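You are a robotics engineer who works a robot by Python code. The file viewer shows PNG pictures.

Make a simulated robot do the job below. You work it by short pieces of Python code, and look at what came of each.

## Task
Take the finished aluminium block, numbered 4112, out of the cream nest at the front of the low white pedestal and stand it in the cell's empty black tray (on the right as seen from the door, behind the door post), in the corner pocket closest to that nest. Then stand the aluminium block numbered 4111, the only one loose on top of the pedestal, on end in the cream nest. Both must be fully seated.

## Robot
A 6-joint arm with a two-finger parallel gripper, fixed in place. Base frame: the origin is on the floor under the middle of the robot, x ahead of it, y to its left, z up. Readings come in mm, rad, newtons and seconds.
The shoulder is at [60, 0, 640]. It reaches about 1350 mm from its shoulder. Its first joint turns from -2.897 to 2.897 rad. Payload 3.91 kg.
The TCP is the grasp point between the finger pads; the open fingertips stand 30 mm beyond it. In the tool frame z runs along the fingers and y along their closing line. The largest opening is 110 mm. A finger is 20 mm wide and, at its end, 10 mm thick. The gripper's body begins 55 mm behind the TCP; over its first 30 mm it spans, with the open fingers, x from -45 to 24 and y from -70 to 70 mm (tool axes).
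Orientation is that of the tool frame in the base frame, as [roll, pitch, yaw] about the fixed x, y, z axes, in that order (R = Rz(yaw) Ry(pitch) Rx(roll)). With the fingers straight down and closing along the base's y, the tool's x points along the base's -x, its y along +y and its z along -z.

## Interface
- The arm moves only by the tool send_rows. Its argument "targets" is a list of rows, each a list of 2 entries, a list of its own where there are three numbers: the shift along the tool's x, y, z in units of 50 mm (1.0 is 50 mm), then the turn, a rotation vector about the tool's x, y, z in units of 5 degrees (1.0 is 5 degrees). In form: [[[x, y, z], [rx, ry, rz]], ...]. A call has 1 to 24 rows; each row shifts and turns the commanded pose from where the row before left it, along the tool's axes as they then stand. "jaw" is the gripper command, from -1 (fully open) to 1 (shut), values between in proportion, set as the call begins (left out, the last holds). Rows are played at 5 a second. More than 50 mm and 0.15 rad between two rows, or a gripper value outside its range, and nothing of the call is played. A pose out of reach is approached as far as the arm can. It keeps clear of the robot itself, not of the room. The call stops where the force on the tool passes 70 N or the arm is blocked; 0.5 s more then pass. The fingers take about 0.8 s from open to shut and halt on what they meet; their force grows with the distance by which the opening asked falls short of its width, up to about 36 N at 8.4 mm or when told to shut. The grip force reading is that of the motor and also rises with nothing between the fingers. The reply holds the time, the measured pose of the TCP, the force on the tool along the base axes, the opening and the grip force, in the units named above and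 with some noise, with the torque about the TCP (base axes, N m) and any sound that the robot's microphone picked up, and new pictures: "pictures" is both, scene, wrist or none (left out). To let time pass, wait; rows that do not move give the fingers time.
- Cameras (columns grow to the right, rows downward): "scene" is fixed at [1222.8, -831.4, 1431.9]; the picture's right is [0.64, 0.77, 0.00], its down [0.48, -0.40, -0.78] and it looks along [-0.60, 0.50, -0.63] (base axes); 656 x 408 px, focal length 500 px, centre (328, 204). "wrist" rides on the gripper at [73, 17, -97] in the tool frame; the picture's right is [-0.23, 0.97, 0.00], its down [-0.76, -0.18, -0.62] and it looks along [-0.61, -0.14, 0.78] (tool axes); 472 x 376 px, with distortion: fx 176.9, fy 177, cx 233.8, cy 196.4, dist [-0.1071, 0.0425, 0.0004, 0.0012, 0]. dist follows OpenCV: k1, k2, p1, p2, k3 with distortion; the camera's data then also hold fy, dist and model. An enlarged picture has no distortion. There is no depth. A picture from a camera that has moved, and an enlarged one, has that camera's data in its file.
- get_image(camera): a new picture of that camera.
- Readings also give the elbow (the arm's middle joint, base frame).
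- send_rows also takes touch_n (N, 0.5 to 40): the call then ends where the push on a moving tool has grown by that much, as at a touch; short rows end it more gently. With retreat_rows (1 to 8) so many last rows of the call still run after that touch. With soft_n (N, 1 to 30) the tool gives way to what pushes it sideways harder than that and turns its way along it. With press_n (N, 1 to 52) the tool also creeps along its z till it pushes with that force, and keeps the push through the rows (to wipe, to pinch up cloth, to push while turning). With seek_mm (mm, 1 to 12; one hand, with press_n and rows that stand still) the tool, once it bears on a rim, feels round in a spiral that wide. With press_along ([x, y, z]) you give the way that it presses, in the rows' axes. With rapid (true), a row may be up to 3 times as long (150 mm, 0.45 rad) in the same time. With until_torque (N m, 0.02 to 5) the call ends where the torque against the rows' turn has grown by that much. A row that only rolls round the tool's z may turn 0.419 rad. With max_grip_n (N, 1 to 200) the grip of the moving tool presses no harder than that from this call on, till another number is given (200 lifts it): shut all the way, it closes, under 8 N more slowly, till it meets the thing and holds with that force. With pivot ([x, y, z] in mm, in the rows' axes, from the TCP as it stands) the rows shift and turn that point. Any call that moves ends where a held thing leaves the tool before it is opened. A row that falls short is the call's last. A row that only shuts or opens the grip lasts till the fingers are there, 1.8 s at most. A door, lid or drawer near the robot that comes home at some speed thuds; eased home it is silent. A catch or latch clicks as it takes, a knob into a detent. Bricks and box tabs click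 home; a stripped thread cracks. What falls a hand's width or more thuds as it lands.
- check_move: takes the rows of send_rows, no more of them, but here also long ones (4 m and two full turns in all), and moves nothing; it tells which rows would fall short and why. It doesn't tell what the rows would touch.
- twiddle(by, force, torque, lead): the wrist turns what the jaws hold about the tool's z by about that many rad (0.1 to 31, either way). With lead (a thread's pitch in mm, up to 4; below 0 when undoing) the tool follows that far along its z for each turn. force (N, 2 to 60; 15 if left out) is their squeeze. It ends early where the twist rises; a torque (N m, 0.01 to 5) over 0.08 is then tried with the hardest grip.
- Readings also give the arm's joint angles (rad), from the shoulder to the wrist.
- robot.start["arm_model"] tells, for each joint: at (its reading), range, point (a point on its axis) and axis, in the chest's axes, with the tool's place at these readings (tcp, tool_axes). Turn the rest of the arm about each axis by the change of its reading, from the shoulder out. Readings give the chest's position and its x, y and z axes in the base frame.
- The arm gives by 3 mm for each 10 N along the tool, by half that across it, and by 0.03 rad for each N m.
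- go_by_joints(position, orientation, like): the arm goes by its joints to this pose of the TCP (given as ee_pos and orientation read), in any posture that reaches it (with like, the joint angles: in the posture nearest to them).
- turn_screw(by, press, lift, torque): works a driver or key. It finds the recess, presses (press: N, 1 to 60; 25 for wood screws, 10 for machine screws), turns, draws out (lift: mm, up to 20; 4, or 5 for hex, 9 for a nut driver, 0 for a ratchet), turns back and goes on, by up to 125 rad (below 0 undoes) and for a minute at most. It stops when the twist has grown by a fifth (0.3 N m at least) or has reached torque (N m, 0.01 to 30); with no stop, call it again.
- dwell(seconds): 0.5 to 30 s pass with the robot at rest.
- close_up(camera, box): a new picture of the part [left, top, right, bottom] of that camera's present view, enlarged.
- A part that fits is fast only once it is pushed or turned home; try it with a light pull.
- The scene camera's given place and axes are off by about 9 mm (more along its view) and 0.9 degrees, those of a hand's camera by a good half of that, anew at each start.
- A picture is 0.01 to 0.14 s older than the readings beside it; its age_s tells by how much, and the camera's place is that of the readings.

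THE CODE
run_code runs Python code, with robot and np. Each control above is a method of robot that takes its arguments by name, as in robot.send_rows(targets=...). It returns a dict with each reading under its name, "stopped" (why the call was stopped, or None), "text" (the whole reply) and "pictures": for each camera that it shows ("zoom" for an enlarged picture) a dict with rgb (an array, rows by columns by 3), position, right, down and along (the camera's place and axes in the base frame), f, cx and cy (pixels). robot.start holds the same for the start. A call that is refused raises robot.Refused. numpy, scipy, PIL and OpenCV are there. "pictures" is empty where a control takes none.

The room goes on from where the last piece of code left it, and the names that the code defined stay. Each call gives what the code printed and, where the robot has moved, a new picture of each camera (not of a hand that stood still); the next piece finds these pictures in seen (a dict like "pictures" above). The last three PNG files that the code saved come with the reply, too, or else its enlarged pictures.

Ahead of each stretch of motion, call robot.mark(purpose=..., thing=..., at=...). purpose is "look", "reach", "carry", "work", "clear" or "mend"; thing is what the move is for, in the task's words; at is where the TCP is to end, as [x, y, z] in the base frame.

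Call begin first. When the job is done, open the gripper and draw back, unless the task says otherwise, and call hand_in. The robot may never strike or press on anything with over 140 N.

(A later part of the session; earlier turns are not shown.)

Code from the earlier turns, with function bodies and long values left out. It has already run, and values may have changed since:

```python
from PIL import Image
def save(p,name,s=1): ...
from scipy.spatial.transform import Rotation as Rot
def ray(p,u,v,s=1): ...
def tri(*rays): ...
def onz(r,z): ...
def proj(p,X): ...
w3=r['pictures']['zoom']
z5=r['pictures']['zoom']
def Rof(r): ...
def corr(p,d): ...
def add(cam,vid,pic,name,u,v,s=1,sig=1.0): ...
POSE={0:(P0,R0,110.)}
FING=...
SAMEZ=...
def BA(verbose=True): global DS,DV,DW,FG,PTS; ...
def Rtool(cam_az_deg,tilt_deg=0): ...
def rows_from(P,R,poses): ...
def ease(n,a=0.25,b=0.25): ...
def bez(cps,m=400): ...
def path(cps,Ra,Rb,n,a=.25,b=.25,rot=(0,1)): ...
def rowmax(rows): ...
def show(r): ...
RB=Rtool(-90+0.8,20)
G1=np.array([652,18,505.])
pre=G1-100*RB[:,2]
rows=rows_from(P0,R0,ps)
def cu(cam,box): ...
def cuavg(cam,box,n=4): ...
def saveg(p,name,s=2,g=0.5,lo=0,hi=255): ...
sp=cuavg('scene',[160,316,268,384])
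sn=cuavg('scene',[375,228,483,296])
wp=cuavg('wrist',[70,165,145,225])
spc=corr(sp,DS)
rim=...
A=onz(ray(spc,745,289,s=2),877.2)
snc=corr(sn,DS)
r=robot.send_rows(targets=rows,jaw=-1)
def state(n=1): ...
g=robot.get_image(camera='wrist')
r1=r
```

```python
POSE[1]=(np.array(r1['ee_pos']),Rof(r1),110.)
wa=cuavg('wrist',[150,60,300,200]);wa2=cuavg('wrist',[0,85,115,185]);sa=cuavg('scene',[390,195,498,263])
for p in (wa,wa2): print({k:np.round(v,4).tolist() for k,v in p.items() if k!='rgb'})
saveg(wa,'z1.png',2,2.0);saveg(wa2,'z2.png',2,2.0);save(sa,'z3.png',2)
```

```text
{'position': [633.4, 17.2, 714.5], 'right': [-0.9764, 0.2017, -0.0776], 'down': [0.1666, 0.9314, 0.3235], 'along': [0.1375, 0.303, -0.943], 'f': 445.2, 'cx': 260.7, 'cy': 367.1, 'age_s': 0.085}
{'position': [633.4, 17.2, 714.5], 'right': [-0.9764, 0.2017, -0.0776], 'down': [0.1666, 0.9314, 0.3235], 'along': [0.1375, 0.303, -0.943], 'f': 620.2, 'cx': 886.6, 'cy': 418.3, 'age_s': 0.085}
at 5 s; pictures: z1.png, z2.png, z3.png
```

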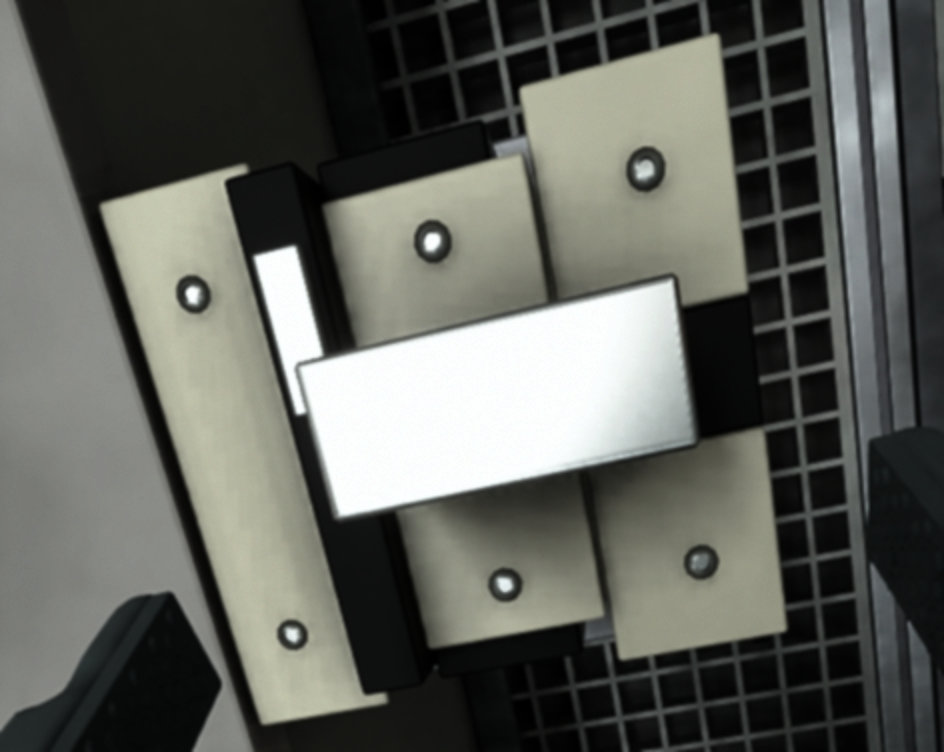

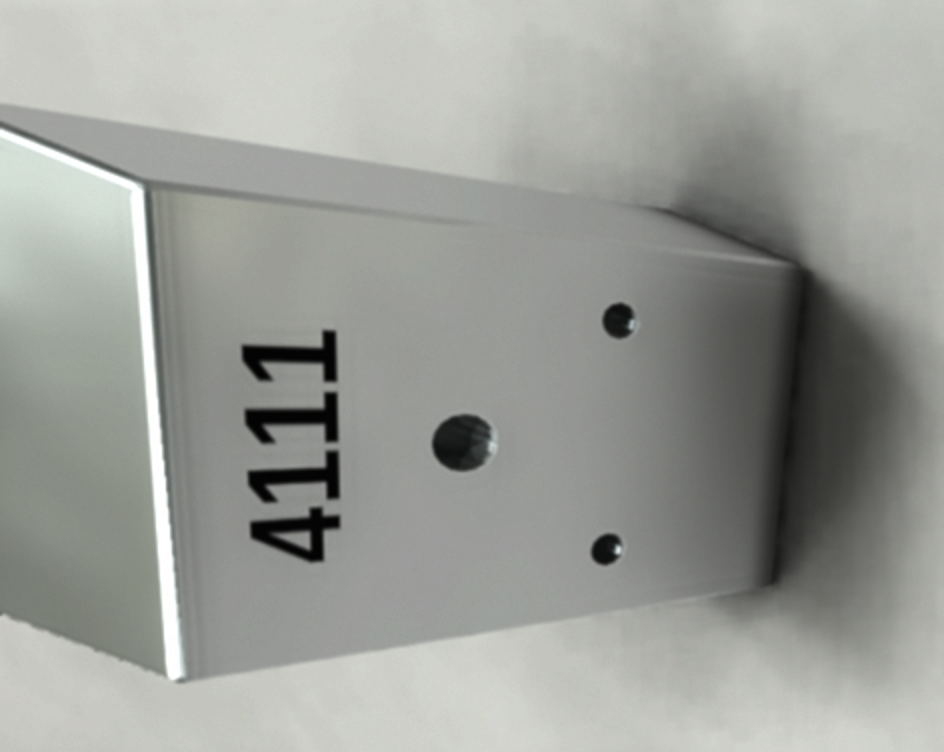

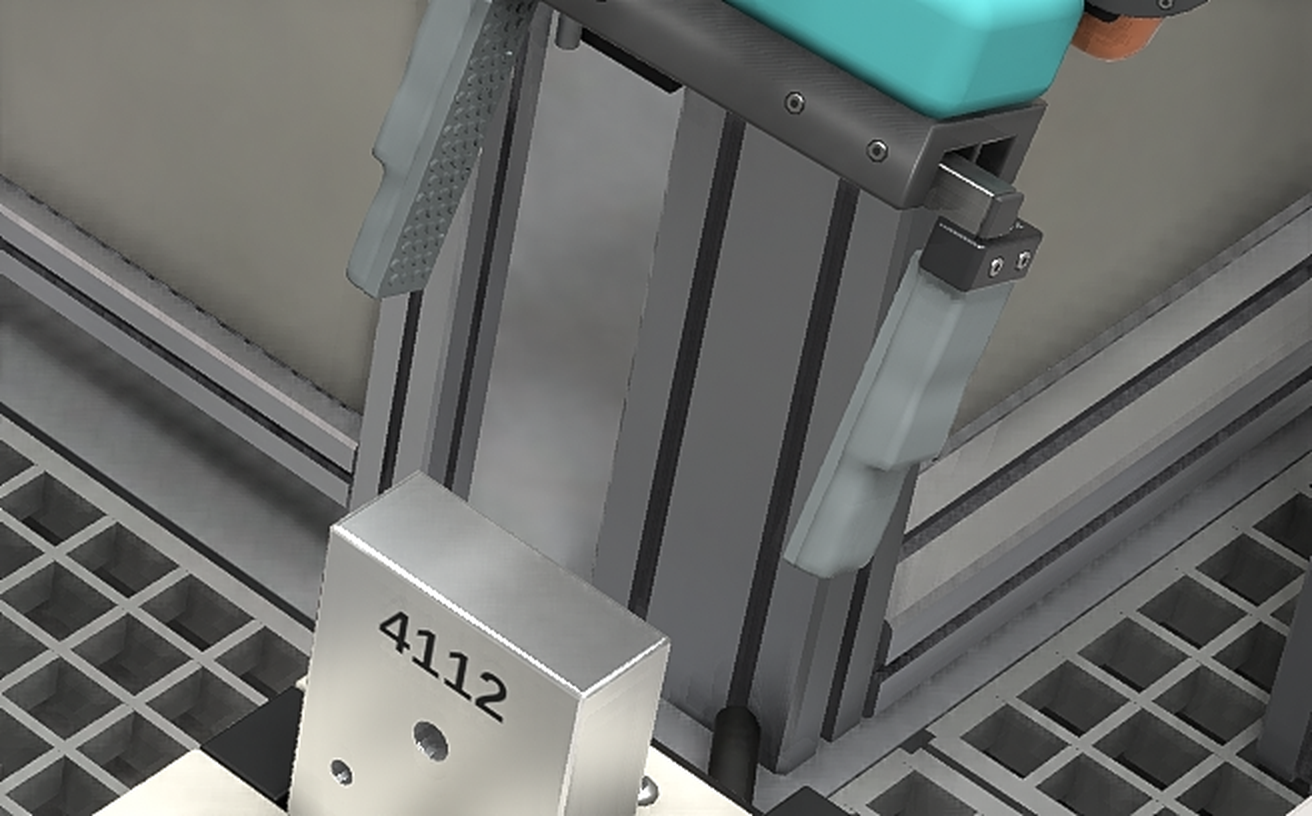

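```python
for n,uv in {'4112 a':(677,275),'4112 b':(699,443),'4112 c':(336,520),'4112 d':(296,365),'s1':(646,168),'s2':(433,241),'s3':(193,294),'s4':(292,634)}.items(): add('w',1,wa,n,*uv,2,1.0)
for n,uv in {'4111 a':(145,183),'4111 b':(180,683),'4111 bot a':(803,267),'4111 bot d':(668,208)}.items(): add('w',1,wa2,n,*uv,2,2.0)
for n,(a,b) in {'n1':((203,467),(719,34)),'n2':((361,589),(520,88)),'n3':((379,353),(748,292)),'n4':((418,546),(523,154)),'k1':((654,718),(226,182)),'k2':((592,673),(293,164)),'k3':((1049,434),(364,694)),'k4':((988,390),(421,684)),'t1':((699,657),(254,256)),'t2':((657,627),(296,245)),'n5':((1222,602),(263,724)),'n6':((1064,493),(387,703))}.items():
    add('s',0,sn,n,*a,2,1.2);add('w',1,wa,n,*b,2,1.0)
for n,uv in {'4112 a':(512,130),'4112 b':(600,74),'4112 c':(851,242),'4112 d':(762,301)}.items(): add('s',0,sn,n,*uv,2,1.0)
SAMEZ+= [['n1','n2','n3'],['k1','k2','k3','k4'],['n5','n6'],['t1','t2']]
FING+=[('s',1,sa,(1,1),378,298),('s',1,sa,(-1,1),424,290),('s',1,sa,(1,-1),783,558)]
BA()
```

```text
cost 25.546948915916946 n 263
scene [ 3.99 -3.39 23.68] [ 0.85  0.42 -0.02] sd [1.39 2.08 2.61] [0.1  0.08 0.1 ]
wrist [2.21 3.87 0.06] [-0.17 -0.31 -0.05] sd [0.33 0.42 0.69] [0.1  0.11 0.08] fing [-0.29  0.73  0.03]
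4111 a [847.4 -50.8 554.3] [0.7 0.7 0.8]
4111 b [886.3   8.5 554.2] [0.8 0.8 0.8]
4111 bot a [847.3 -50.8 450.5] [0.8 0.8 1.1]
4111 bot d [871.2 -66.3 450.5] [0.8 0.9 1.1]
4111 c [909.9  -7.1 554.2] [0.8 1.  0.9]
4111 d [871.2 -66.2 554.3] [0.8 0.9 0.9]
4112 a [615.3  -0.7 539.8] [0.6 0.5 0.8]
4112 b [615.5  28.  539.9] [0.6 0.5 0.9]
4112 c [686.1  28.3 539.9] [0.6 0.6 0.8]
4112 d [685.9  -0.7 539.9] [0.5 0.5 0.8]
hole1 [893.2 162.9 450.4] [0.8 1.3 1.1]
hole2 [ 892.1 -186.2  450.5] [1.1 1.1 1.1]
k1 [712.9 -53.2 469.8] [0.7 0.7 0.9]
k2 [695.5 -53.2 469.7] [0.7 0.6 0.9]
k3 [713.2  80.5 469.7] [0.7 0.8 0.9]
k4 [695.7  80.8 469.7] [0.7 0.8 0.9]
n1 [589.2 -60.5 454.6] [0.7 0.6 1. ]
n2 [638.1 -60.8 454.6] [0.7 0.6 1. ]
n3 [589.5  -3.1 454.6] [0.7 0.7 1. ]
n4 [640.1 -45.4 459.4] [0.7 0.6 1.1]
n5 [757.9  90.8 444.6] [0.7 0.9 1.1]
n6 [714.4  91.  444.6] [0.7 0.9 1.1]
p1 [ 784.9 -694.3  880.2] [1.7 1.6 1.4]
p2 [ 785.  -654.5  880.2] [1.7 1.6 1.4]
p4 [ 854.  -695.4  880.2] [1.8 1.6 1.4]
q1 [ 785.5 -803.6  880.2] [1.8 1.8 1.4]
q2 [ 784.7 -763.6  880.2] [1.8 1.7 1.4]
rail a [ 521.8 -537.5  848.7] [1.4 1.7 1.7]
rail b [ 520.8 -579.3  848.7] [1.4 1.5 1.7]
rail c [ 523.7 -627.7  850.8] [1.6 1.6 2.1]
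s1 [610.9 -36.3 456.7] [0.7 0.6 1.2]
s2 [666.6 -31.4 460.9] [0.6 0.6 1.2]
s3 [738.3 -36.4 446.4] [0.7 0.7 1.1]
s4 [738.5  63.1 446.4] [0.7 0.8 1.1]
t1 [709.5 -35.2 473.8] [0.6 0.6 1. ]
t2 [698.2 -35.3 473.8] [0.7 0.6 1. ]
tscrew [ 755.9 -730.8  882. ] [1.3 1.5 1.3]
[('w', 1, '4111 bot d', [1.0, 3.3]), ('s', 1, (-1, 1), [2.8, -0.1]), ('s', 1, (1, -1), [1.9, 1.0])]
at 5 s; pictures: none, as the robot has not moved
```

```python
def cur(r): return np.array(r['ee_pos'],float),Rof(r)
def brief(r):
    print({k:r.get(k) for k in ('stopped','time','ee_pos','orientation','force','ft_torque','grip_width','grip_force')})
    for l in r['text'].split('\n'):
        if not any(l.startswith(k) for k in ('time','ee_pos','orientation','force','ft_torque','grip_','chest','joints allow')): print(l)
RB=Rtool(-90,20);G1=np.array([650.7,13.7,516.])
P,R=cur(r1)
robot.mark(purpose='reach',thing='aluminium block 4112',at=G1.tolist())
rows=rows_from(P,R,path([P,G1],R,RB,6,.3,.5))
r2=robot.send_rows(targets=rows,jaw=-0.6);brief(r2)
P,R=cur(r2)
if r2['stopped'] is None and np.linalg.norm(P-G1)<2:
    POSE[2]=(P,R,r2['grip_width'])
    wc=cuavg('wrist',[130,60,350,235],2)
    r3=robot.send_rows(targets=[[[0,0,0],[0,0,0]]],jaw=1);brief(r3)
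    saveg(wc,'z1.png',2,1.5)
```

```text
{'stopped': None, 'time': 6.7, 'ee_pos': [650.5, 14.6, 516.6], 'orientation': [3.141, -0.35, -1.565], 'force': [0.0, -0.1, 0.2], 'ft_torque': [0.03, 0.02, -0.03], 'grip_width': 87.9, 'grip_force': 0.1}
joint angles: [-0.141, 0.414, 0.0, 2.204, -0.588, 0.658, -0.937]
elbow: [334.6, 39.0, 1163.6]
{'stopped': None, 'time': 7.7, 'ee_pos': [650.6, 14.3, 516.5], 'orientation': [3.14, -0.35, -1.564], 'force': [-2.4, -0.3, 1.1], 'ft_torque': [-0.01, -0.05, 0.0], 'grip_width': 71.9, 'grip_force': 35.8}
mean force: [-0.11, 0.18, 0.16]
joint angles: [-0.141, 0.415, 0.0, 2.203, -0.588, 0.658, -0.939]
elbow: [340.1, 38.1, 1164.3]
at 8 s; pictures: scene, wrist, z1.png
```

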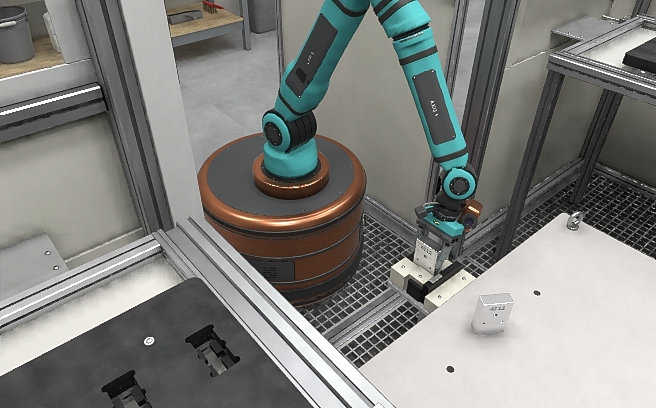

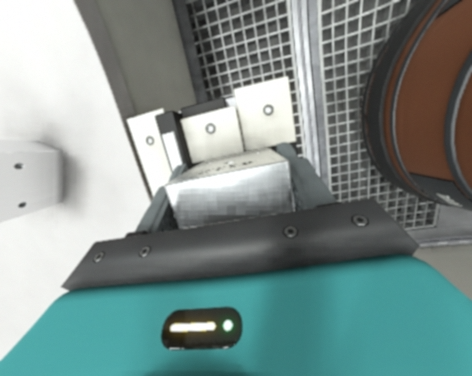

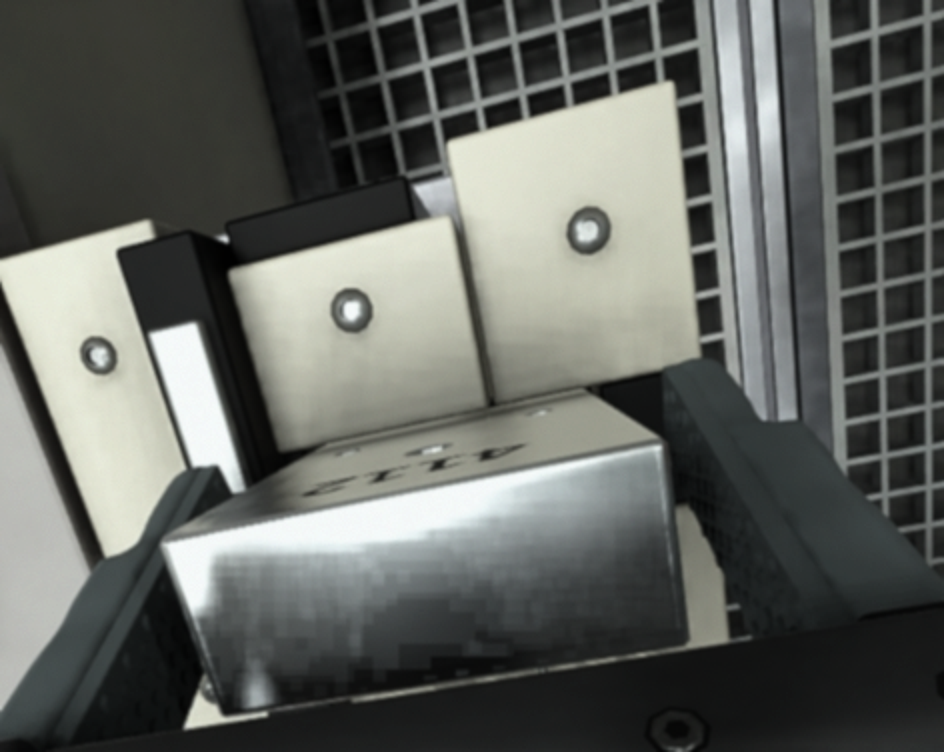

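```python
wh0=cuavg('wrist',[130,60,350,235],3);POSE[3]=(*cur(r3),r3['grip_width'])
for n,uv in {'s1':(589,230),'s2':(351,310),'s3':(98,355),'n1':(673,81),'n2':(447,142),'n4':(452,216),'k1':(117,251),'k2':(191,231),'t1':(150,332),'t2':(200,321),'4112 a':(666,442),'4112 d':(161,543),'4112 b':(690,642),'4112 c':(221,715)}.items(): add('w',2,wc,n,*uv,2,1.0)
P,R=cur(r3)
robot.mark(purpose='carry',thing='aluminium block 4112',at=[819,-675,940])
rows=rows_from(P,R,path([P,P+[0,0,65]],R,R,5,.6,.2))
r4=robot.send_rows(targets=rows);brief(r4)
wh1=cuavg('wrist',[130,60,350,235],3);POSE[4]=(*cur(r4),r4['grip_width'])
sl=cuavg('scene',[375,228,483,296])
saveg(wh0,'z1.png',2,1.5);saveg(wh1,'z2.png',2,1.5);save(sl,'z3.png',2)
```

```text
{'stopped': None, 'time': 9.2, 'ee_pos': [649.4, 12.3, 579.5], 'orientation': [3.139, -0.35, -1.564], 'force': [-0.6, -0.4, -5.9], 'ft_torque': [0.01, 0.01, -0.01], 'grip_width': 71.9, 'grip_force': 36.3}
joint angles: [-0.14, 0.319, 0.0, 2.18, -0.515, 0.761, -1.037]
elbow: [285.9, 33.2, 1187.6]
at 9 s; pictures: scene, wrist, z1.png, z2.png, z3.png
```

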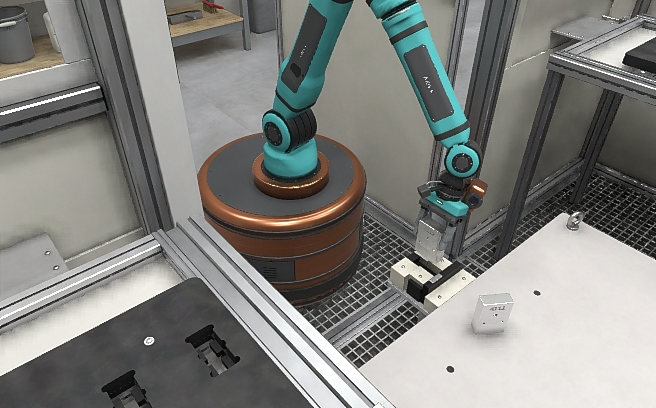

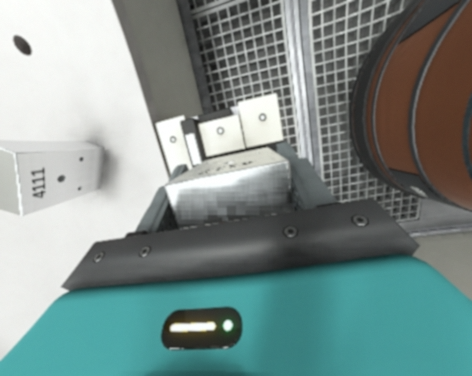

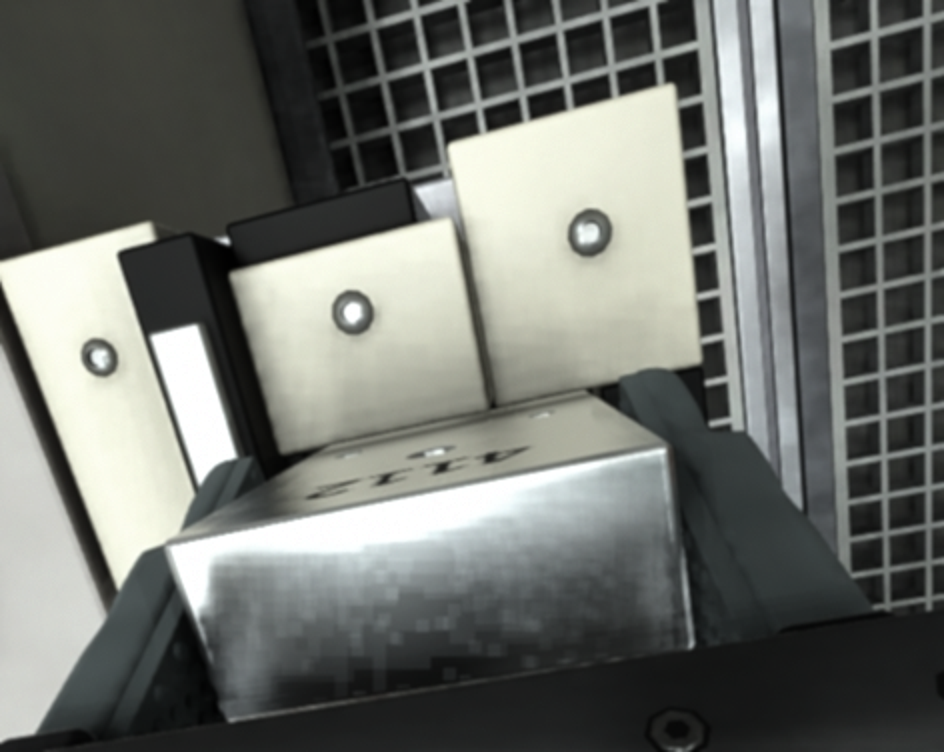

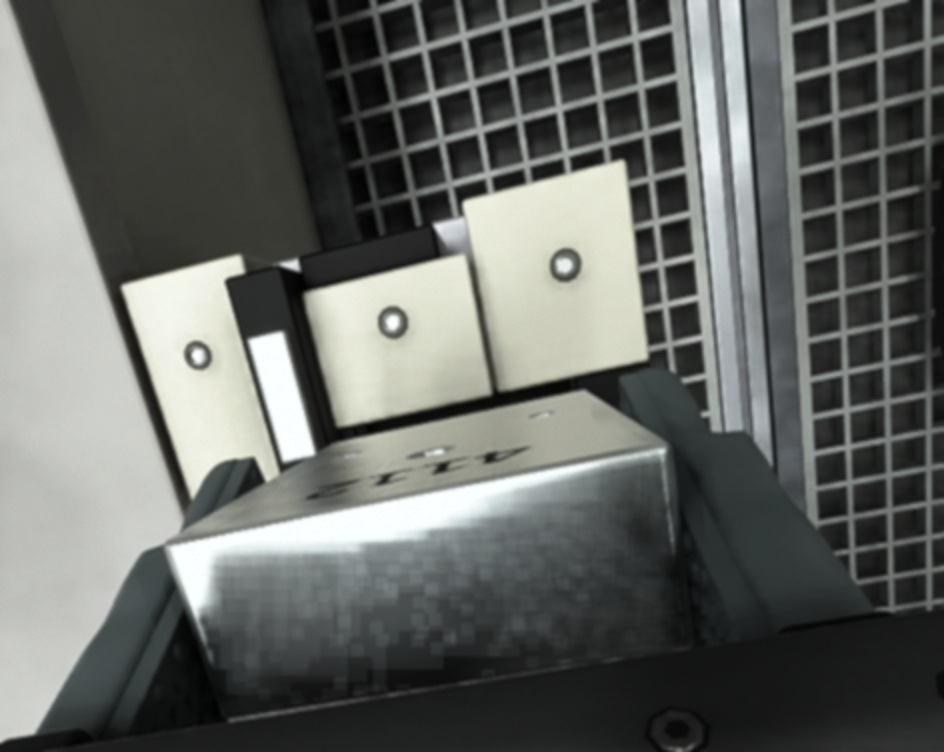

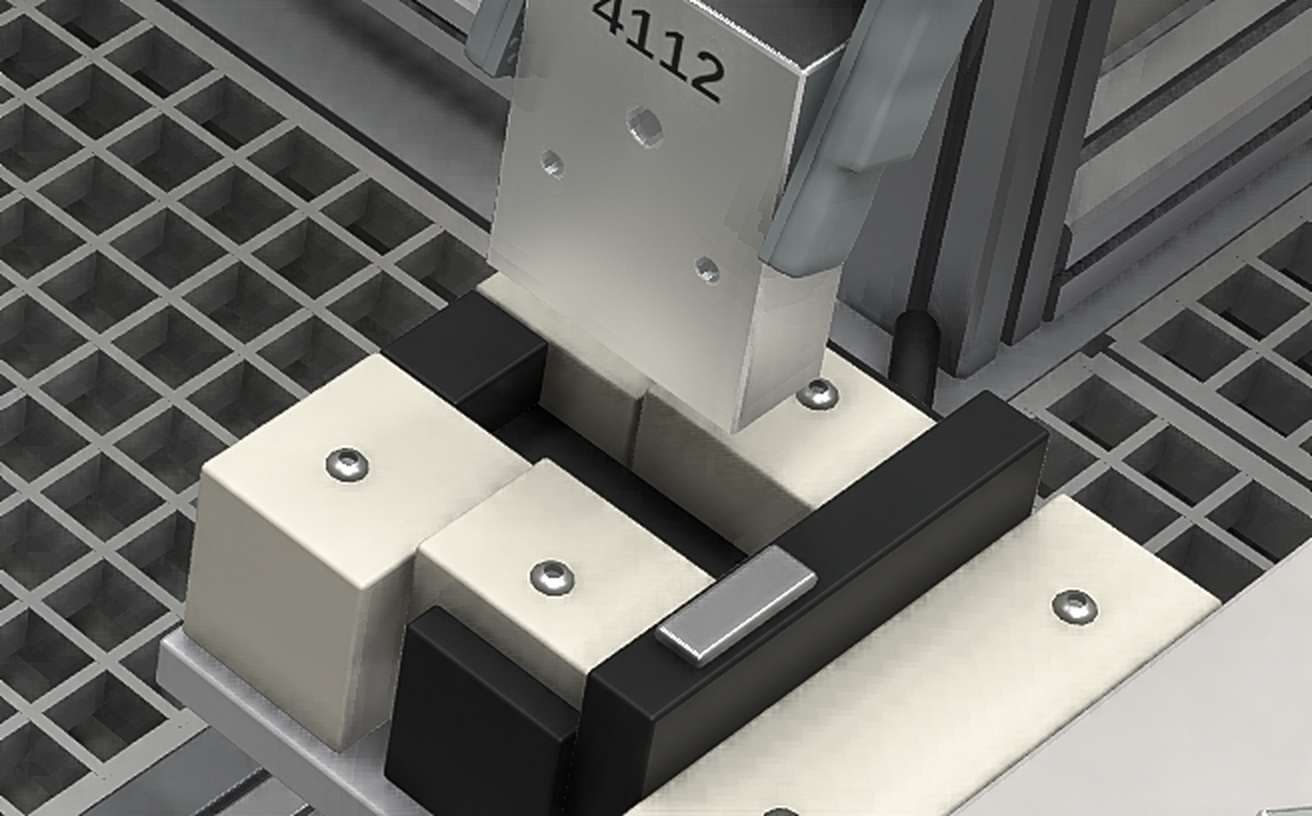

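```python
for n,uv in {'s1':(566,265),'s2':(393,322),'s3':(198,355),'n1':(625,159),'n2':(463,201),'n3':(649,359),'n4':(465,254),'k1':(226,281),'k2':(280,266),'t1':(248,339),'t2':(285,331)}.items(): add('w',4,wh1,n,*uv,2,1.0)
for k,uv in rim.items(): add('s',0,sp,k,*uv,2,1.0)
for k,uv in {'nL':(487,297),'mL1':(555,371),'mL2':(578,403),'fL':(636,471),'mR1':(669,351),'mR2':(696,381)}.items(): add('w',0,wp,k,*uv,2,1.5)
SAMEZ+=[['nL','mL1','mL2','fL','mR1','mR2','p1']]
BA()
spc=corr(sp,DS);zt=PTS['nL'][2]
RIM={k:onz(ray(spc,*uv,s=2),zt) for k,uv in rim.items()}
for k in RIM: print(k,RIM[k])
w3c=corr(w3,DW);z5c=corr(z5,DS)
for uv in [(808,150),(790,80)]: print([onz(ray(w3c,*uv,s=2),z) for z in (0,50,100)])
for uv in [(810,0),(893,460)]:
    o,d=ray(z5c,*uv,s=2);print(uv,[o+d*(x-o[0])/d[0] for x in (400,450)])
```

```text
cost 36.59682805216604 n 356
scene [ 3.85 -3.37 22.83] [ 0.83  0.44 -0.09] sd [1.3  2.02 2.45] [0.1  0.07 0.1 ]
wrist [ 2.16  3.75 -0.28] [-0.23 -0.28 -0.05] sd [0.3  0.41 0.67] [0.09 0.1  0.08] fing [-0.27  0.84  0.04]
4111 a [848.  -50.1 554.2] [0.6 0.6 0.8]
4111 b [887.    9.2 554.1] [0.7 0.7 0.8]
4111 bot a [848.  -50.1 450.1] [0.7 0.7 1. ]
4111 bot d [872.  -65.6 450.1] [0.7 0.8 1. ]
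4111 c [910.6  -6.3 554.1] [0.7 0.9 0.8]
4111 d [872.  -65.5 554.2] [0.7 0.8 0.8]
4112 a [616.   -0.1 539.7] [0.4 0.4 0.8]
4112 b [616.   28.4 539.7] [0.4 0.4 0.8]
4112 c [686.7  28.6 539.7] [0.4 0.4 0.8]
4112 d [686.6  -0.  539.8] [0.4 0.4 0.8]
fL [ 847.5 -692.   880. ] [1.3 1.2 1.1]
hole1 [893.9 164.  450.1] [0.7 1.2 1. ]
hole2 [ 893.  -185.6  450.1] [1.  1.1 1. ]
k1 [713.5 -52.4 469.4] [0.4 0.4 0.8]
k2 [696.  -52.5 469.3] [0.4 0.4 0.8]
k3 [713.8  81.4 469.3] [0.6 0.7 0.8]
k4 [696.3  81.7 469.3] [0.5 0.7 0.8]
mL1 [ 814.9 -691.8  880. ] [1.3 1.2 1.1]
mL2 [ 824.8 -691.6  880. ] [1.3 1.2 1.1]
mR1 [ 814.8 -658.9  880.1] [1.2 1.1 1.1]
mR2 [ 824.8 -658.8  880. ] [1.2 1.1 1.1]
n1 [589.9 -59.9 454. ] [0.5 0.4 0.9]
n2 [638.9 -60.  454. ] [0.4 0.4 0.9]
n3 [589.8  -2.4 454. ] [0.5 0.5 0.9]
n4 [640.8 -44.7 458.9] [0.4 0.4 1. ]
n5 [758.5  91.8 444.3] [0.6 0.8 1. ]
n6 [715.1  92.  444.3] [0.6 0.8 1. ]
nL [ 792.3 -691.6  880. ] [1.2 1.2 1.1]
p1 [ 785.6 -694.5  880. ] [1.6 1.6 1.1]
p2 [ 785.6 -654.7  880. ] [1.6 1.5 1.2]
p4 [ 854.6 -695.6  880. ] [1.7 1.5 1.2]
q1 [ 786.3 -803.9  880. ] [1.7 1.7 1.2]
q2 [ 785.4 -763.9  880. ] [1.7 1.7 1.2]
rail a [ 522.  -537.7  848.1] [1.3 1.7 1.6]
rail b [ 521.  -579.5  848.1] [1.4 1.5 1.6]
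rail c [ 524.  -628.   850.2] [1.6 1.6 2. ]
s1 [611.5 -35.5 456.1] [0.4 0.4 1.2]
s2 [667.3 -30.6 460.5] [0.4 0.4 1.1]
s3 [739.  -35.5 445.9] [0.5 0.5 0.9]
s4 [739.2  64.  445.9] [0.6 0.7 1. ]
t1 [710.2 -34.6 473.3] [0.4 0.4 0.9]
t2 [698.5 -34.5 473.2] [0.5 0.4 0.9]
tscrew [ 756.5 -731.1  881.7] [1.3 1.4 1.3]
[('w', 1, '4111 bot d', [0.7, 2.8]), ('w', 0, 'mL1', [-2.3, 0.6])]
nL [ 792.3 -691.7  880. ]
nR [ 792.3 -658.8  880. ]
mR1 [ 814.7 -658.8  880. ]
mR2 [ 824.8 -658.7  880. ]
fR [ 847.4 -658.8  880. ]
mL1 [ 814.9 -691.9  880. ]
mL2 [ 824.9 -691.6  880. ]
fL [ 847.5 -691.9  880. ]
e1a [ 782.2 -691.5  880. ]
e1b [ 782.3 -658.6  880. ]
e2a [ 857.2 -691.4  880. ]
e2b [ 857.  -658.7  880. ]
[array([ 428.3, -504.3,    0. ]), array([ 435.5, -495.9,   50. ]), array([ 442.8, -487.4,  100. ])]
[array([ 367.3, -501.7,    0. ]), array([ 377. , -493.4,   50. ]), array([ 386.6, -485. ,  100. ])]
(810, 0) [array([ 400. , -476.2,  943.3]), array([ 450. , -497.1,  972.7])]
(893, 460) [array([ 400. , -477.8,  736.2]), array([ 450. , -498.6,  778.4])]
at 9 s; pictures: none, as the robot has not moved
```

```python
P,R=cur(r4)
H=np.array([819.7,-632,990.])
ps=path([P,P+[0,0,230],[775,-260,1010],H],R,RB,24,.15,.28)
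rows=rows_from(P,R,ps);print(rowmax(rows))
for p,_ in ps[::3]: print(p)
c=robot.check_move(targets=rows);print(c['text'])
if 'every row is in reach' in c['text']:
    robot.mark(purpose='carry',thing='aluminium block 4112',at=[819.7,-675.2,941])
    r5=robot.send_rows(targets=rows);brief(r5)
    POSE[5]=(*cur(r5),r5['grip_width'])
    wt=cuavg('wrist',[150,70,330,213],4);st=cuavg('scene',[150,275,310,385],3)
    saveg(wt,'z1.png',2,0.7);saveg(st,'z2.png',2,.7)
```

```text
(np.float64(42.79166879776958), np.float64(0.00031895380500027235))
[649.5  12.2 588.8]
[659.   -9.8 691.6]
[685.2 -76.3 797.4]
[ 717.7 -170.1  878.3]
[ 750.4 -279.9  935.9]
[ 779.9 -399.2  972.4]
[ 803.8 -522.   989.5]
[ 817.3 -612.6  990.8]
every row is in reach
{'stopped': None, 'time': 15.2, 'ee_pos': [816.0, -629.7, 992.9], 'orientation': [-3.141, -0.353, -1.578], 'force': [1.0, 0.5, -6.3], 'ft_torque': [0.01, -0.02, 0.02], 'grip_width': 71.9, 'grip_force': 36.5}
joint angles: [0.639, 0.648, 0.0, 0.81, -0.283, 1.466, -2.204]
elbow: [377.7, -235.0, 1084.2]
at 15 s; pictures: scene, wrist, z1.png, z2.png
```

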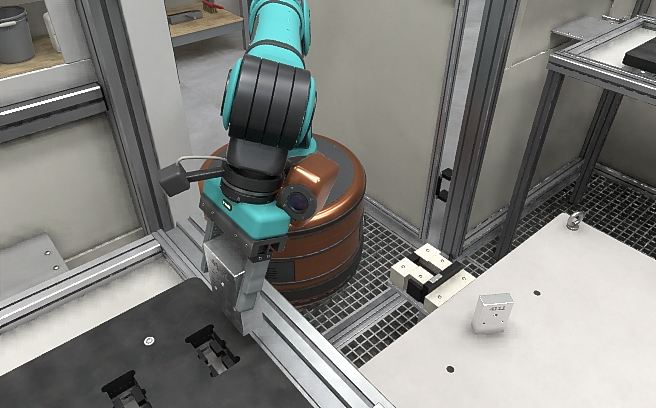

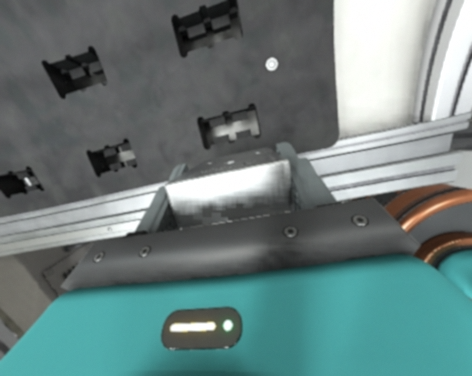

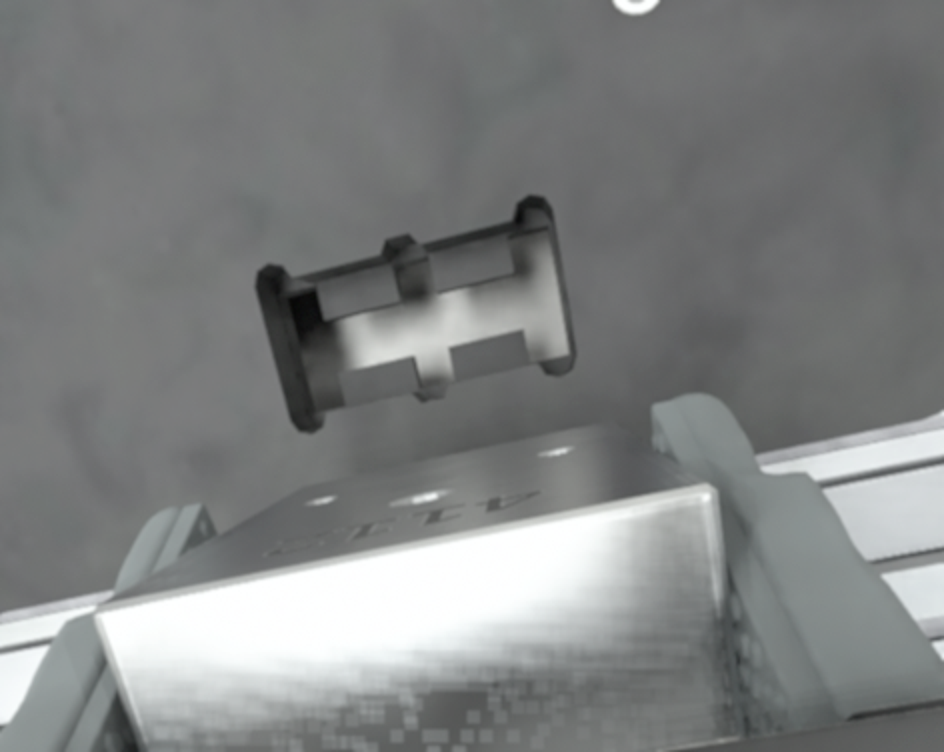

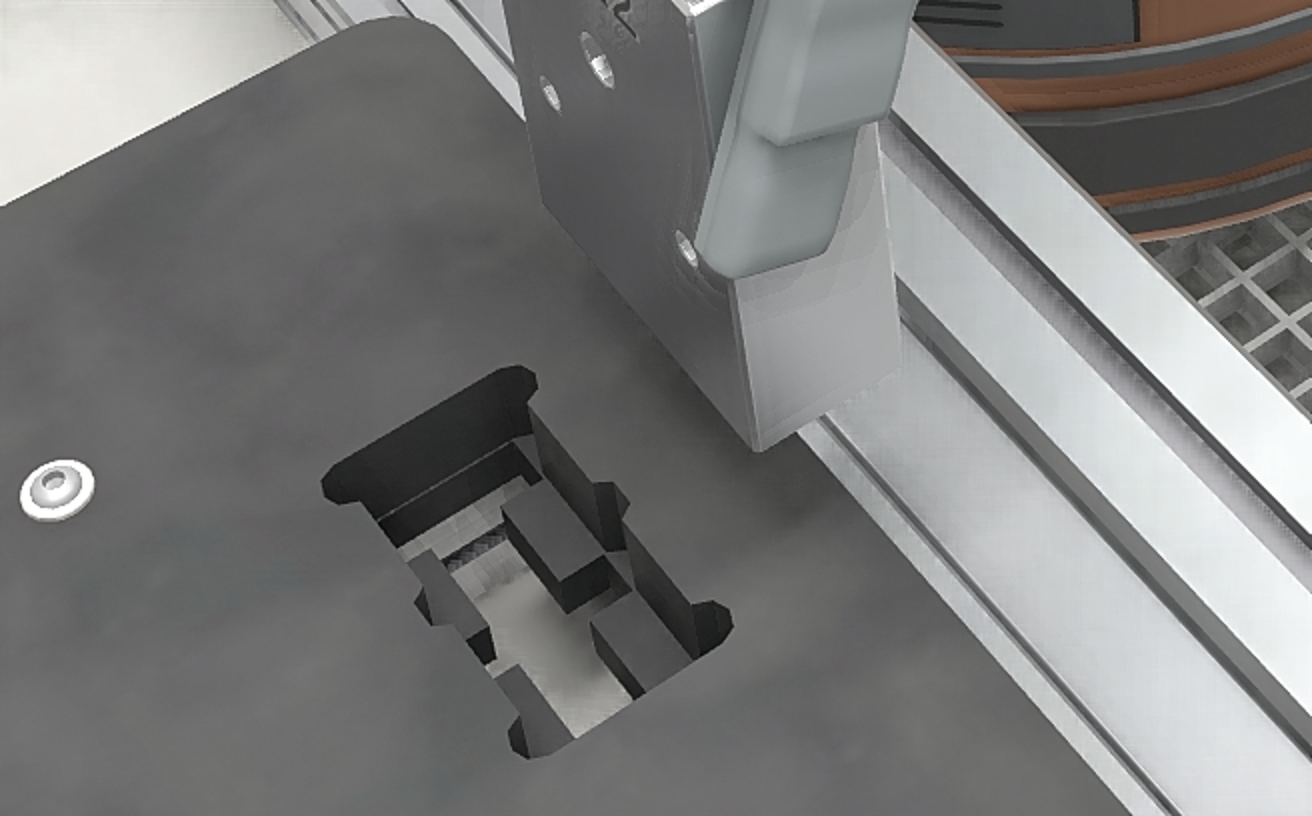

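```python
wt2=cuavg('wrist',[190,92,272,157],6);wt3=cuavg('wrist',[190,130,290,190],6)
saveg(wt2,'z1.png',2,0.7,0,140);saveg(wt3,'z2.png',2,1,30,170)
```

```text
at 15 s; pictures: z1.png, z2.png
```

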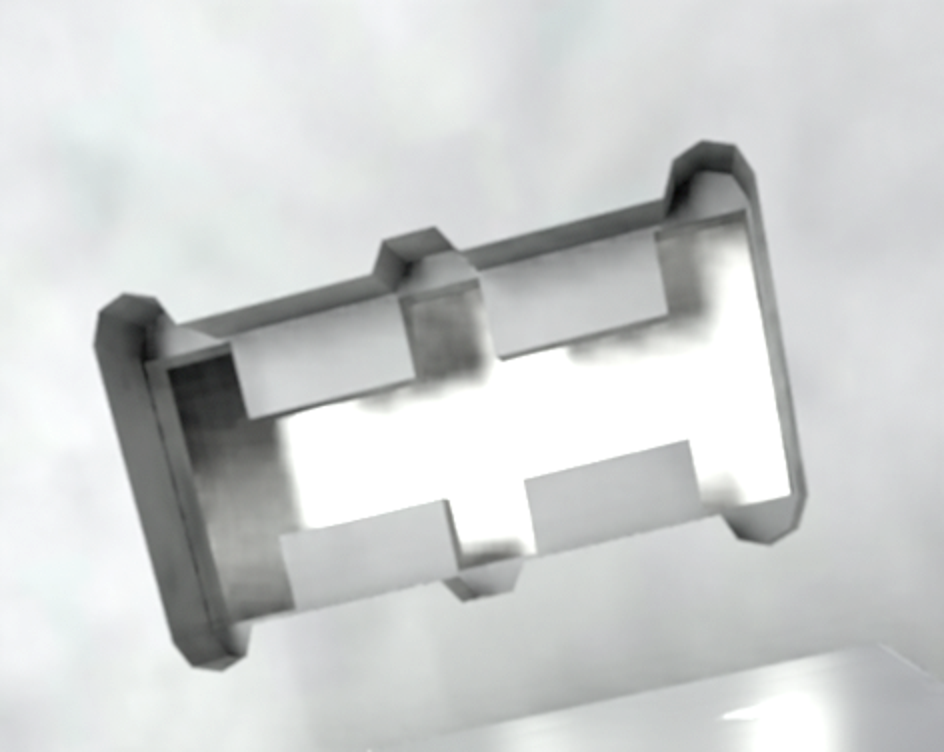

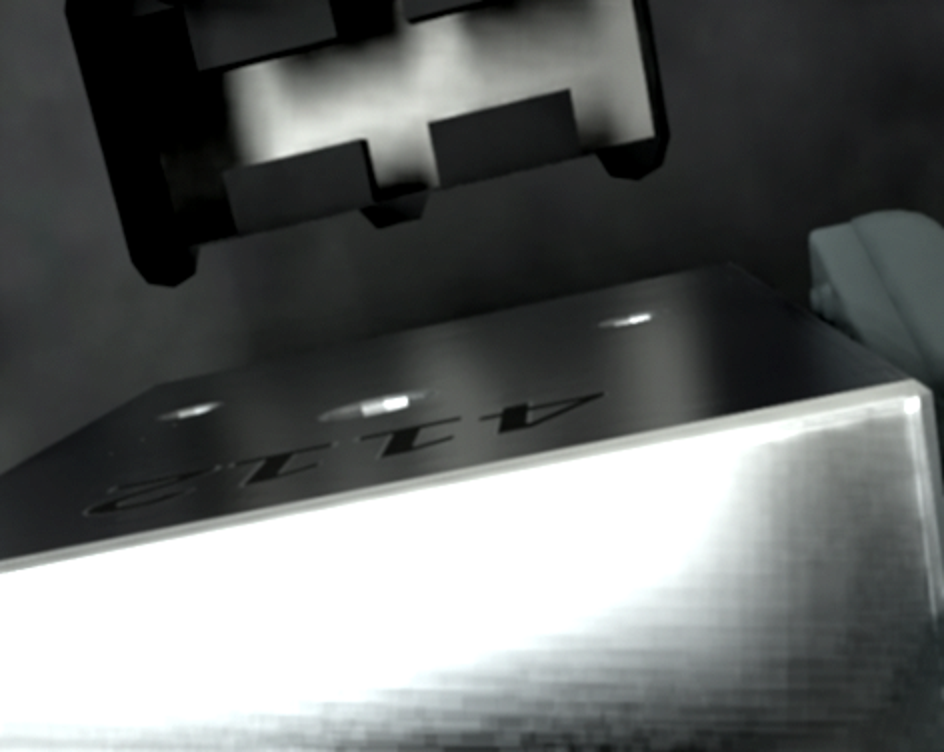

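```python
for k,uv in {'nL':(665,200),'mL1':(456,251),'mL2':(373,274),'fL':(174,324),'nR':(722,514),'mR1':(521,560),'mR2':(443,578),'fR':(248,622)}.items(): add('w',5,wt2,k,*uv,2,1.2)
SAMEZ[-1]+=['nR','fR']
add('w',5,wt,'tscrew',636,-8,2,3)
add('w',5,wt3,'h a',729,262,2,2);add('w',5,wt3,'h d',157,385,2,2);add('s',0,st,'h a',541,203,2,1.2);add('s',0,st,'h d',758,452,2,1.2)
add('w',5,wt,'h dt',96,610,2,1.5);add('s',0,st,'h dt',692,13,2,2)
BA(False)
for k in ['nL','mL1','mL2','fL','nR','mR1','mR2','fR','h a','h d','h dt','4112 a','4112 b','4112 c','4112 d']: print(k,PTS[k].round(2).tolist())
print(DV[5].round(4).tolist())
stc=corr(st,DS);print('h c',onz(ray(stc,902,370,s=2),PTS['h d'][2]))
spc=corr(sp,DS);zt=PTS['nL'][2]
RIM={k:onz(ray(spc,*uv,s=2),zt) for k,uv in rim.items()}
for k in RIM: print(k,RIM[k])
# predicted from grasp
P3,R3,_=POSE[3];P5,R5,_=POSE[5]
for k in 'abcd':
    X=PTS['4112 '+k]; 
    print(k,P5+R5@(R3.T@(X-[0,0,104]-P3)),P5+R5@(R3.T@(X-P3)))
```

```text
cost 42.74312040285965 n 398
scene [ 3.44 -0.56 19.67] [ 0.97  0.44 -0.06] sd [0.78 1.1  1.  ] [0.06 0.05 0.06]
wrist [ 2.16  3.88 -0.69] [-0.24 -0.28 -0.04] sd [0.3  0.39 0.61] [0.08 0.09 0.06] fing [-0.26  0.97 -0.09]
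[('w', 1, '4111 bot d', [0.7, 2.7]), ('w', 0, 'mL1', [-2.2, 0.9]), ('w', 5, 'tscrew', [1.5, -5.7])]
nL [792.57, -693.4, 878.96]
mL1 [815.55, -693.67, 879.03]
mL2 [825.3, -693.49, 878.98]
fL [848.24, -693.79, 879.02]
nR [792.53, -660.5, 878.97]
mR1 [815.53, -660.63, 879.15]
mR2 [825.17, -660.53, 879.0]
fR [848.32, -660.71, 879.12]
h a [780.24, -645.52, 910.77]
h d [850.75, -645.54, 910.65]
h dt [850.98, -645.14, 1015.25]
4112 a [615.87, -0.08, 539.72]
4112 b [615.89, 28.5, 539.74]
4112 c [686.86, 28.64, 539.77]
4112 d [686.67, -0.05, 539.79]
[-0.0035, 0.097, 0.0135, -0.0003, 0.0, -0.0001]
h c [ 852.1 -617.4  910.7]
nL [ 792.7 -693.5  879. ]
nR [ 792.7 -660.5  879. ]
mR1 [ 815.2 -660.5  879. ]
mR2 [ 825.3 -660.4  879. ]
fR [ 848.1 -660.5  879. ]
mL1 [ 815.4 -693.7  879. ]
mL2 [ 825.4 -693.5  879. ]
fL [ 848.2 -693.8  879. ]
e1a [ 782.6 -693.3  879. ]
e1b [ 782.6 -660.3  879. ]
e2a [ 857.9 -693.3  879. ]
e2b [ 857.7 -660.5  879. ]
a [ 781.3 -643.9  912.1] [ 781.  -643.5 1016.1]
b [ 781.6 -615.3  912. ] [ 781.4 -615.  1016. ]
c [ 852.6 -616.1  912.2] [ 852.4 -615.8 1016.2]
d [ 852.  -644.8  912.3] [ 851.8 -644.5 1016.3]
at 15 s; pictures: none, as the robot has not moved
```

```python
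P,R=cur(r5)
D=np.array([4.6,-45.8,-26.5])
Rn=Rot.from_rotvec([0,0,0.003]).as_matrix()@R
rows=rows_from(P,R,path([P,P+[D[0],D[1],0],P+D],R,Rn,5,.3,.5))
r6=robot.send_rows(targets=rows);brief(r6);print(P+D)
POSE[6]=(*cur(r6),r6['grip_width'])
wu=cuavg('wrist',[185,125,285,195],6);su=cuavg('scene',[160,316,268,384],3)
saveg(wu,'z1.png',2,0.7,0,170);saveg(su,'z2.png',2,.6,0,200)
```

```text
{'stopped': None, 'time': 16.8, 'ee_pos': [821.7, -675.9, 969.0], 'orientation': [-3.141, -0.353, -1.578], 'force': [0.6, 0.1, -6.1], 'ft_torque': [0.01, -0.04, 0.0], 'grip_width': 71.9, 'grip_force': 36.5}
joint angles: [0.672, 0.724, 0.0, 0.719, -0.274, 1.47, -2.241]
elbow: [391.9, -266.0, 1055.2]
[ 820.6 -675.5  966.4]
at 17 s; pictures: scene, wrist, z1.png, z2.png
```

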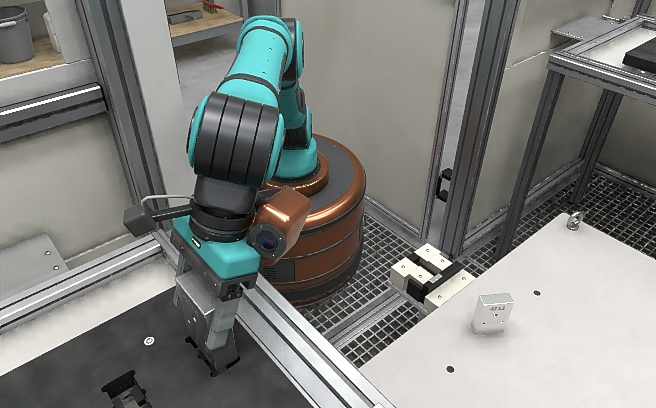

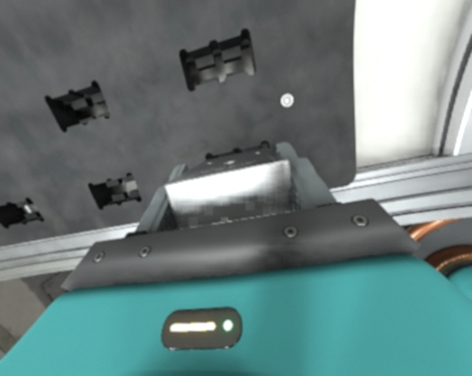

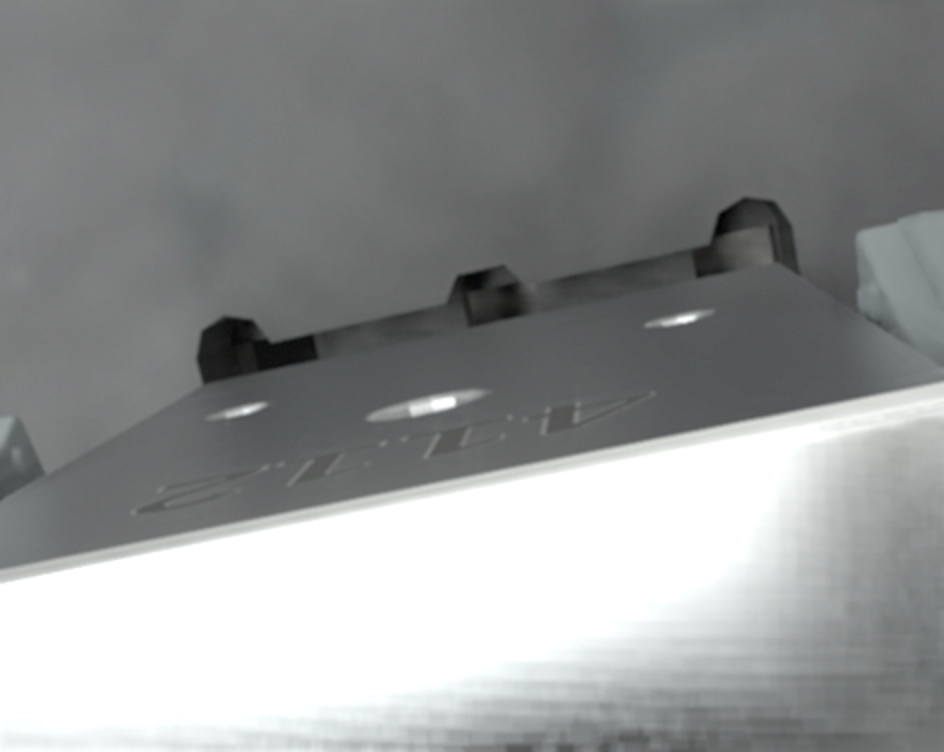

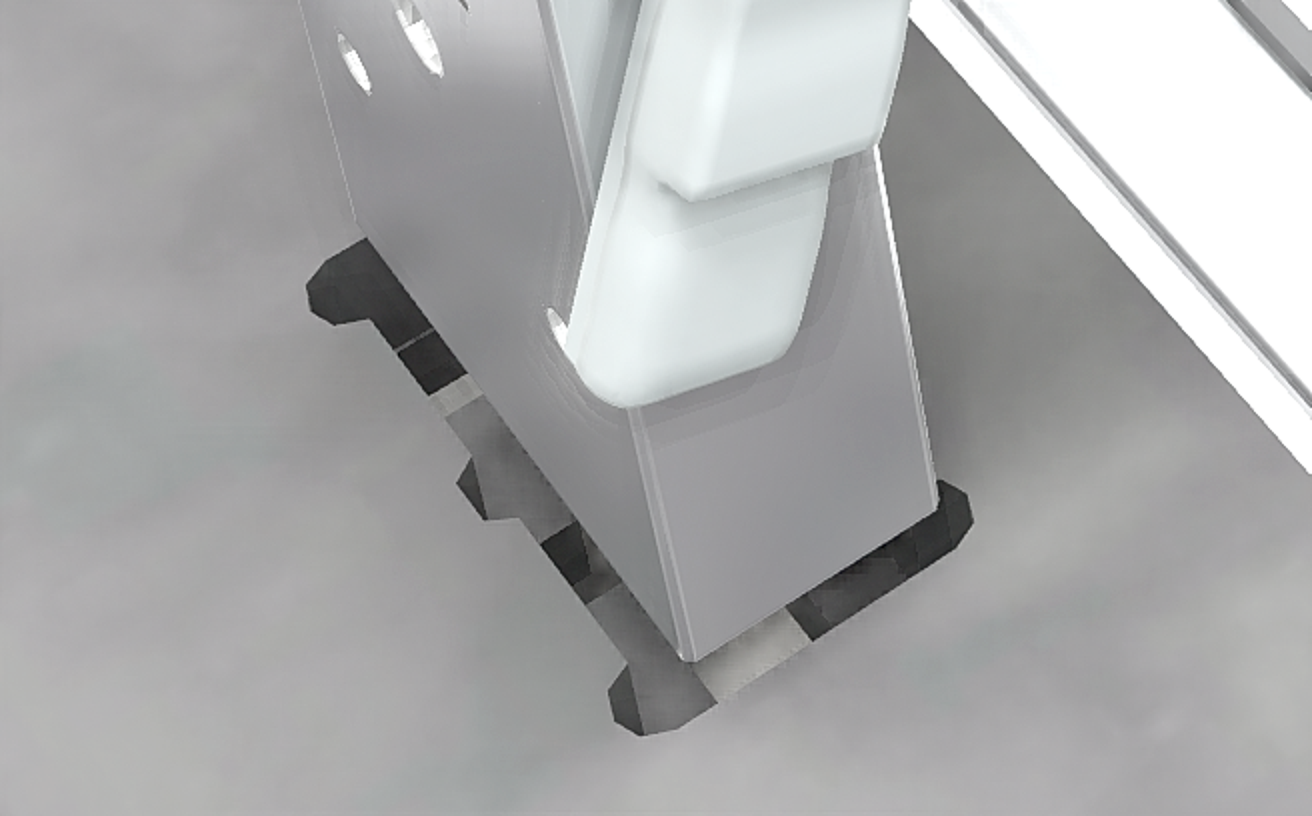

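```python
wuc=corr(wu,DW);suc=corr(su,DS)
for k,uv in {'nL':(712,243),'mL1':(519,283),'mL2':(447,304),'fL':(271,342)}.items():
    print(k,onz(ray(wuc,*uv,s=2),879).round(2).tolist(),PTS[k].round(2).tolist())
A,e=tri(ray(wuc,777,263,s=2),ray(suc,356,224,s=2));print(A.round(2).tolist(),e)
B,e=tri(ray(wuc,203,385,s=2),ray(suc,686,662,s=2));print(B.round(2).tolist(),e)
zb=(A[2]+B[2])/2
print([onz(ray(suc,*uv,s=2),zb).round(2).tolist() for uv in [(356,224),(682,660),(694,661),(937,507)]])
```

```text
nL [792.32, -694.74, 879.0] [792.57, -693.4, 878.96]
mL1 [816.1, -695.14, 879.0] [815.55, -693.67, 879.03]
mL2 [825.35, -694.58, 879.0] [825.3, -693.49, 878.98]
fL [848.15, -694.77, 879.0] [848.24, -693.79, 879.02]
[785.8, -690.87, 885.94] [0.5, 0.5]
[856.33, -691.36, 886.14] [0.6, 0.6]
[[785.96, -690.43, 886.04], [855.85, -690.91, 886.04], [856.73, -690.04, 886.04], [856.97, -661.45, 886.04]]
at 17 s; pictures: none, as the robot has not moved
```

```python
P,R=cur(r6)
steps=[(-0.7,-1.1,-1.0),(-0.3,-0.5,-1.5),(0,0,-2),(0,0,-2),(0,0,-2.5),(0,0,-4),(0,0,-4.5),(0,0,-4),(0,0,-3),(0,0,-2),(0,0,-2),(0,0,-1.5),(0,0,-1.5),(0,0,-1.5)]
ps=[(P+c,R) for c in np.cumsum(steps,0)]
r7=robot.send_rows(targets=rows_from(P,R,ps),touch_n=7);brief(r7)
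su2=cuavg('scene',[160,316,268,384],3);wu2=cuavg('wrist',[185,125,285,195],4)
saveg(wu2,'z1.png',2,0.7,0,170);saveg(su2,'z2.png',2,.6,0,200)
```

```text
{'stopped': "stopped in row 7: the force on the tool changed by as much as was asked; the commanded pose now lies on the row's line, as far along as the tool got", 'time': 18.6, 'ee_pos': [820.3, -679.3, 961.0], 'orientation': [-3.138, -0.35, -1.576], 'force': [-0.5, 0.7, -6.0], 'ft_torque': [-0.01, -0.01, 0.05], 'grip_width': 71.9, 'grip_force': 36.1}
joint angles: [0.675, 0.726, 0.0, 0.731, -0.271, 1.457, -2.241]
elbow: [396.3, -266.3, 1051.3]
stopped in row 7: the force on the tool changed by as much as was asked; the commanded pose now lies on the row's line, as far along as the tool got
at 19 s; pictures: scene, wrist, z1.png, z2.png
```

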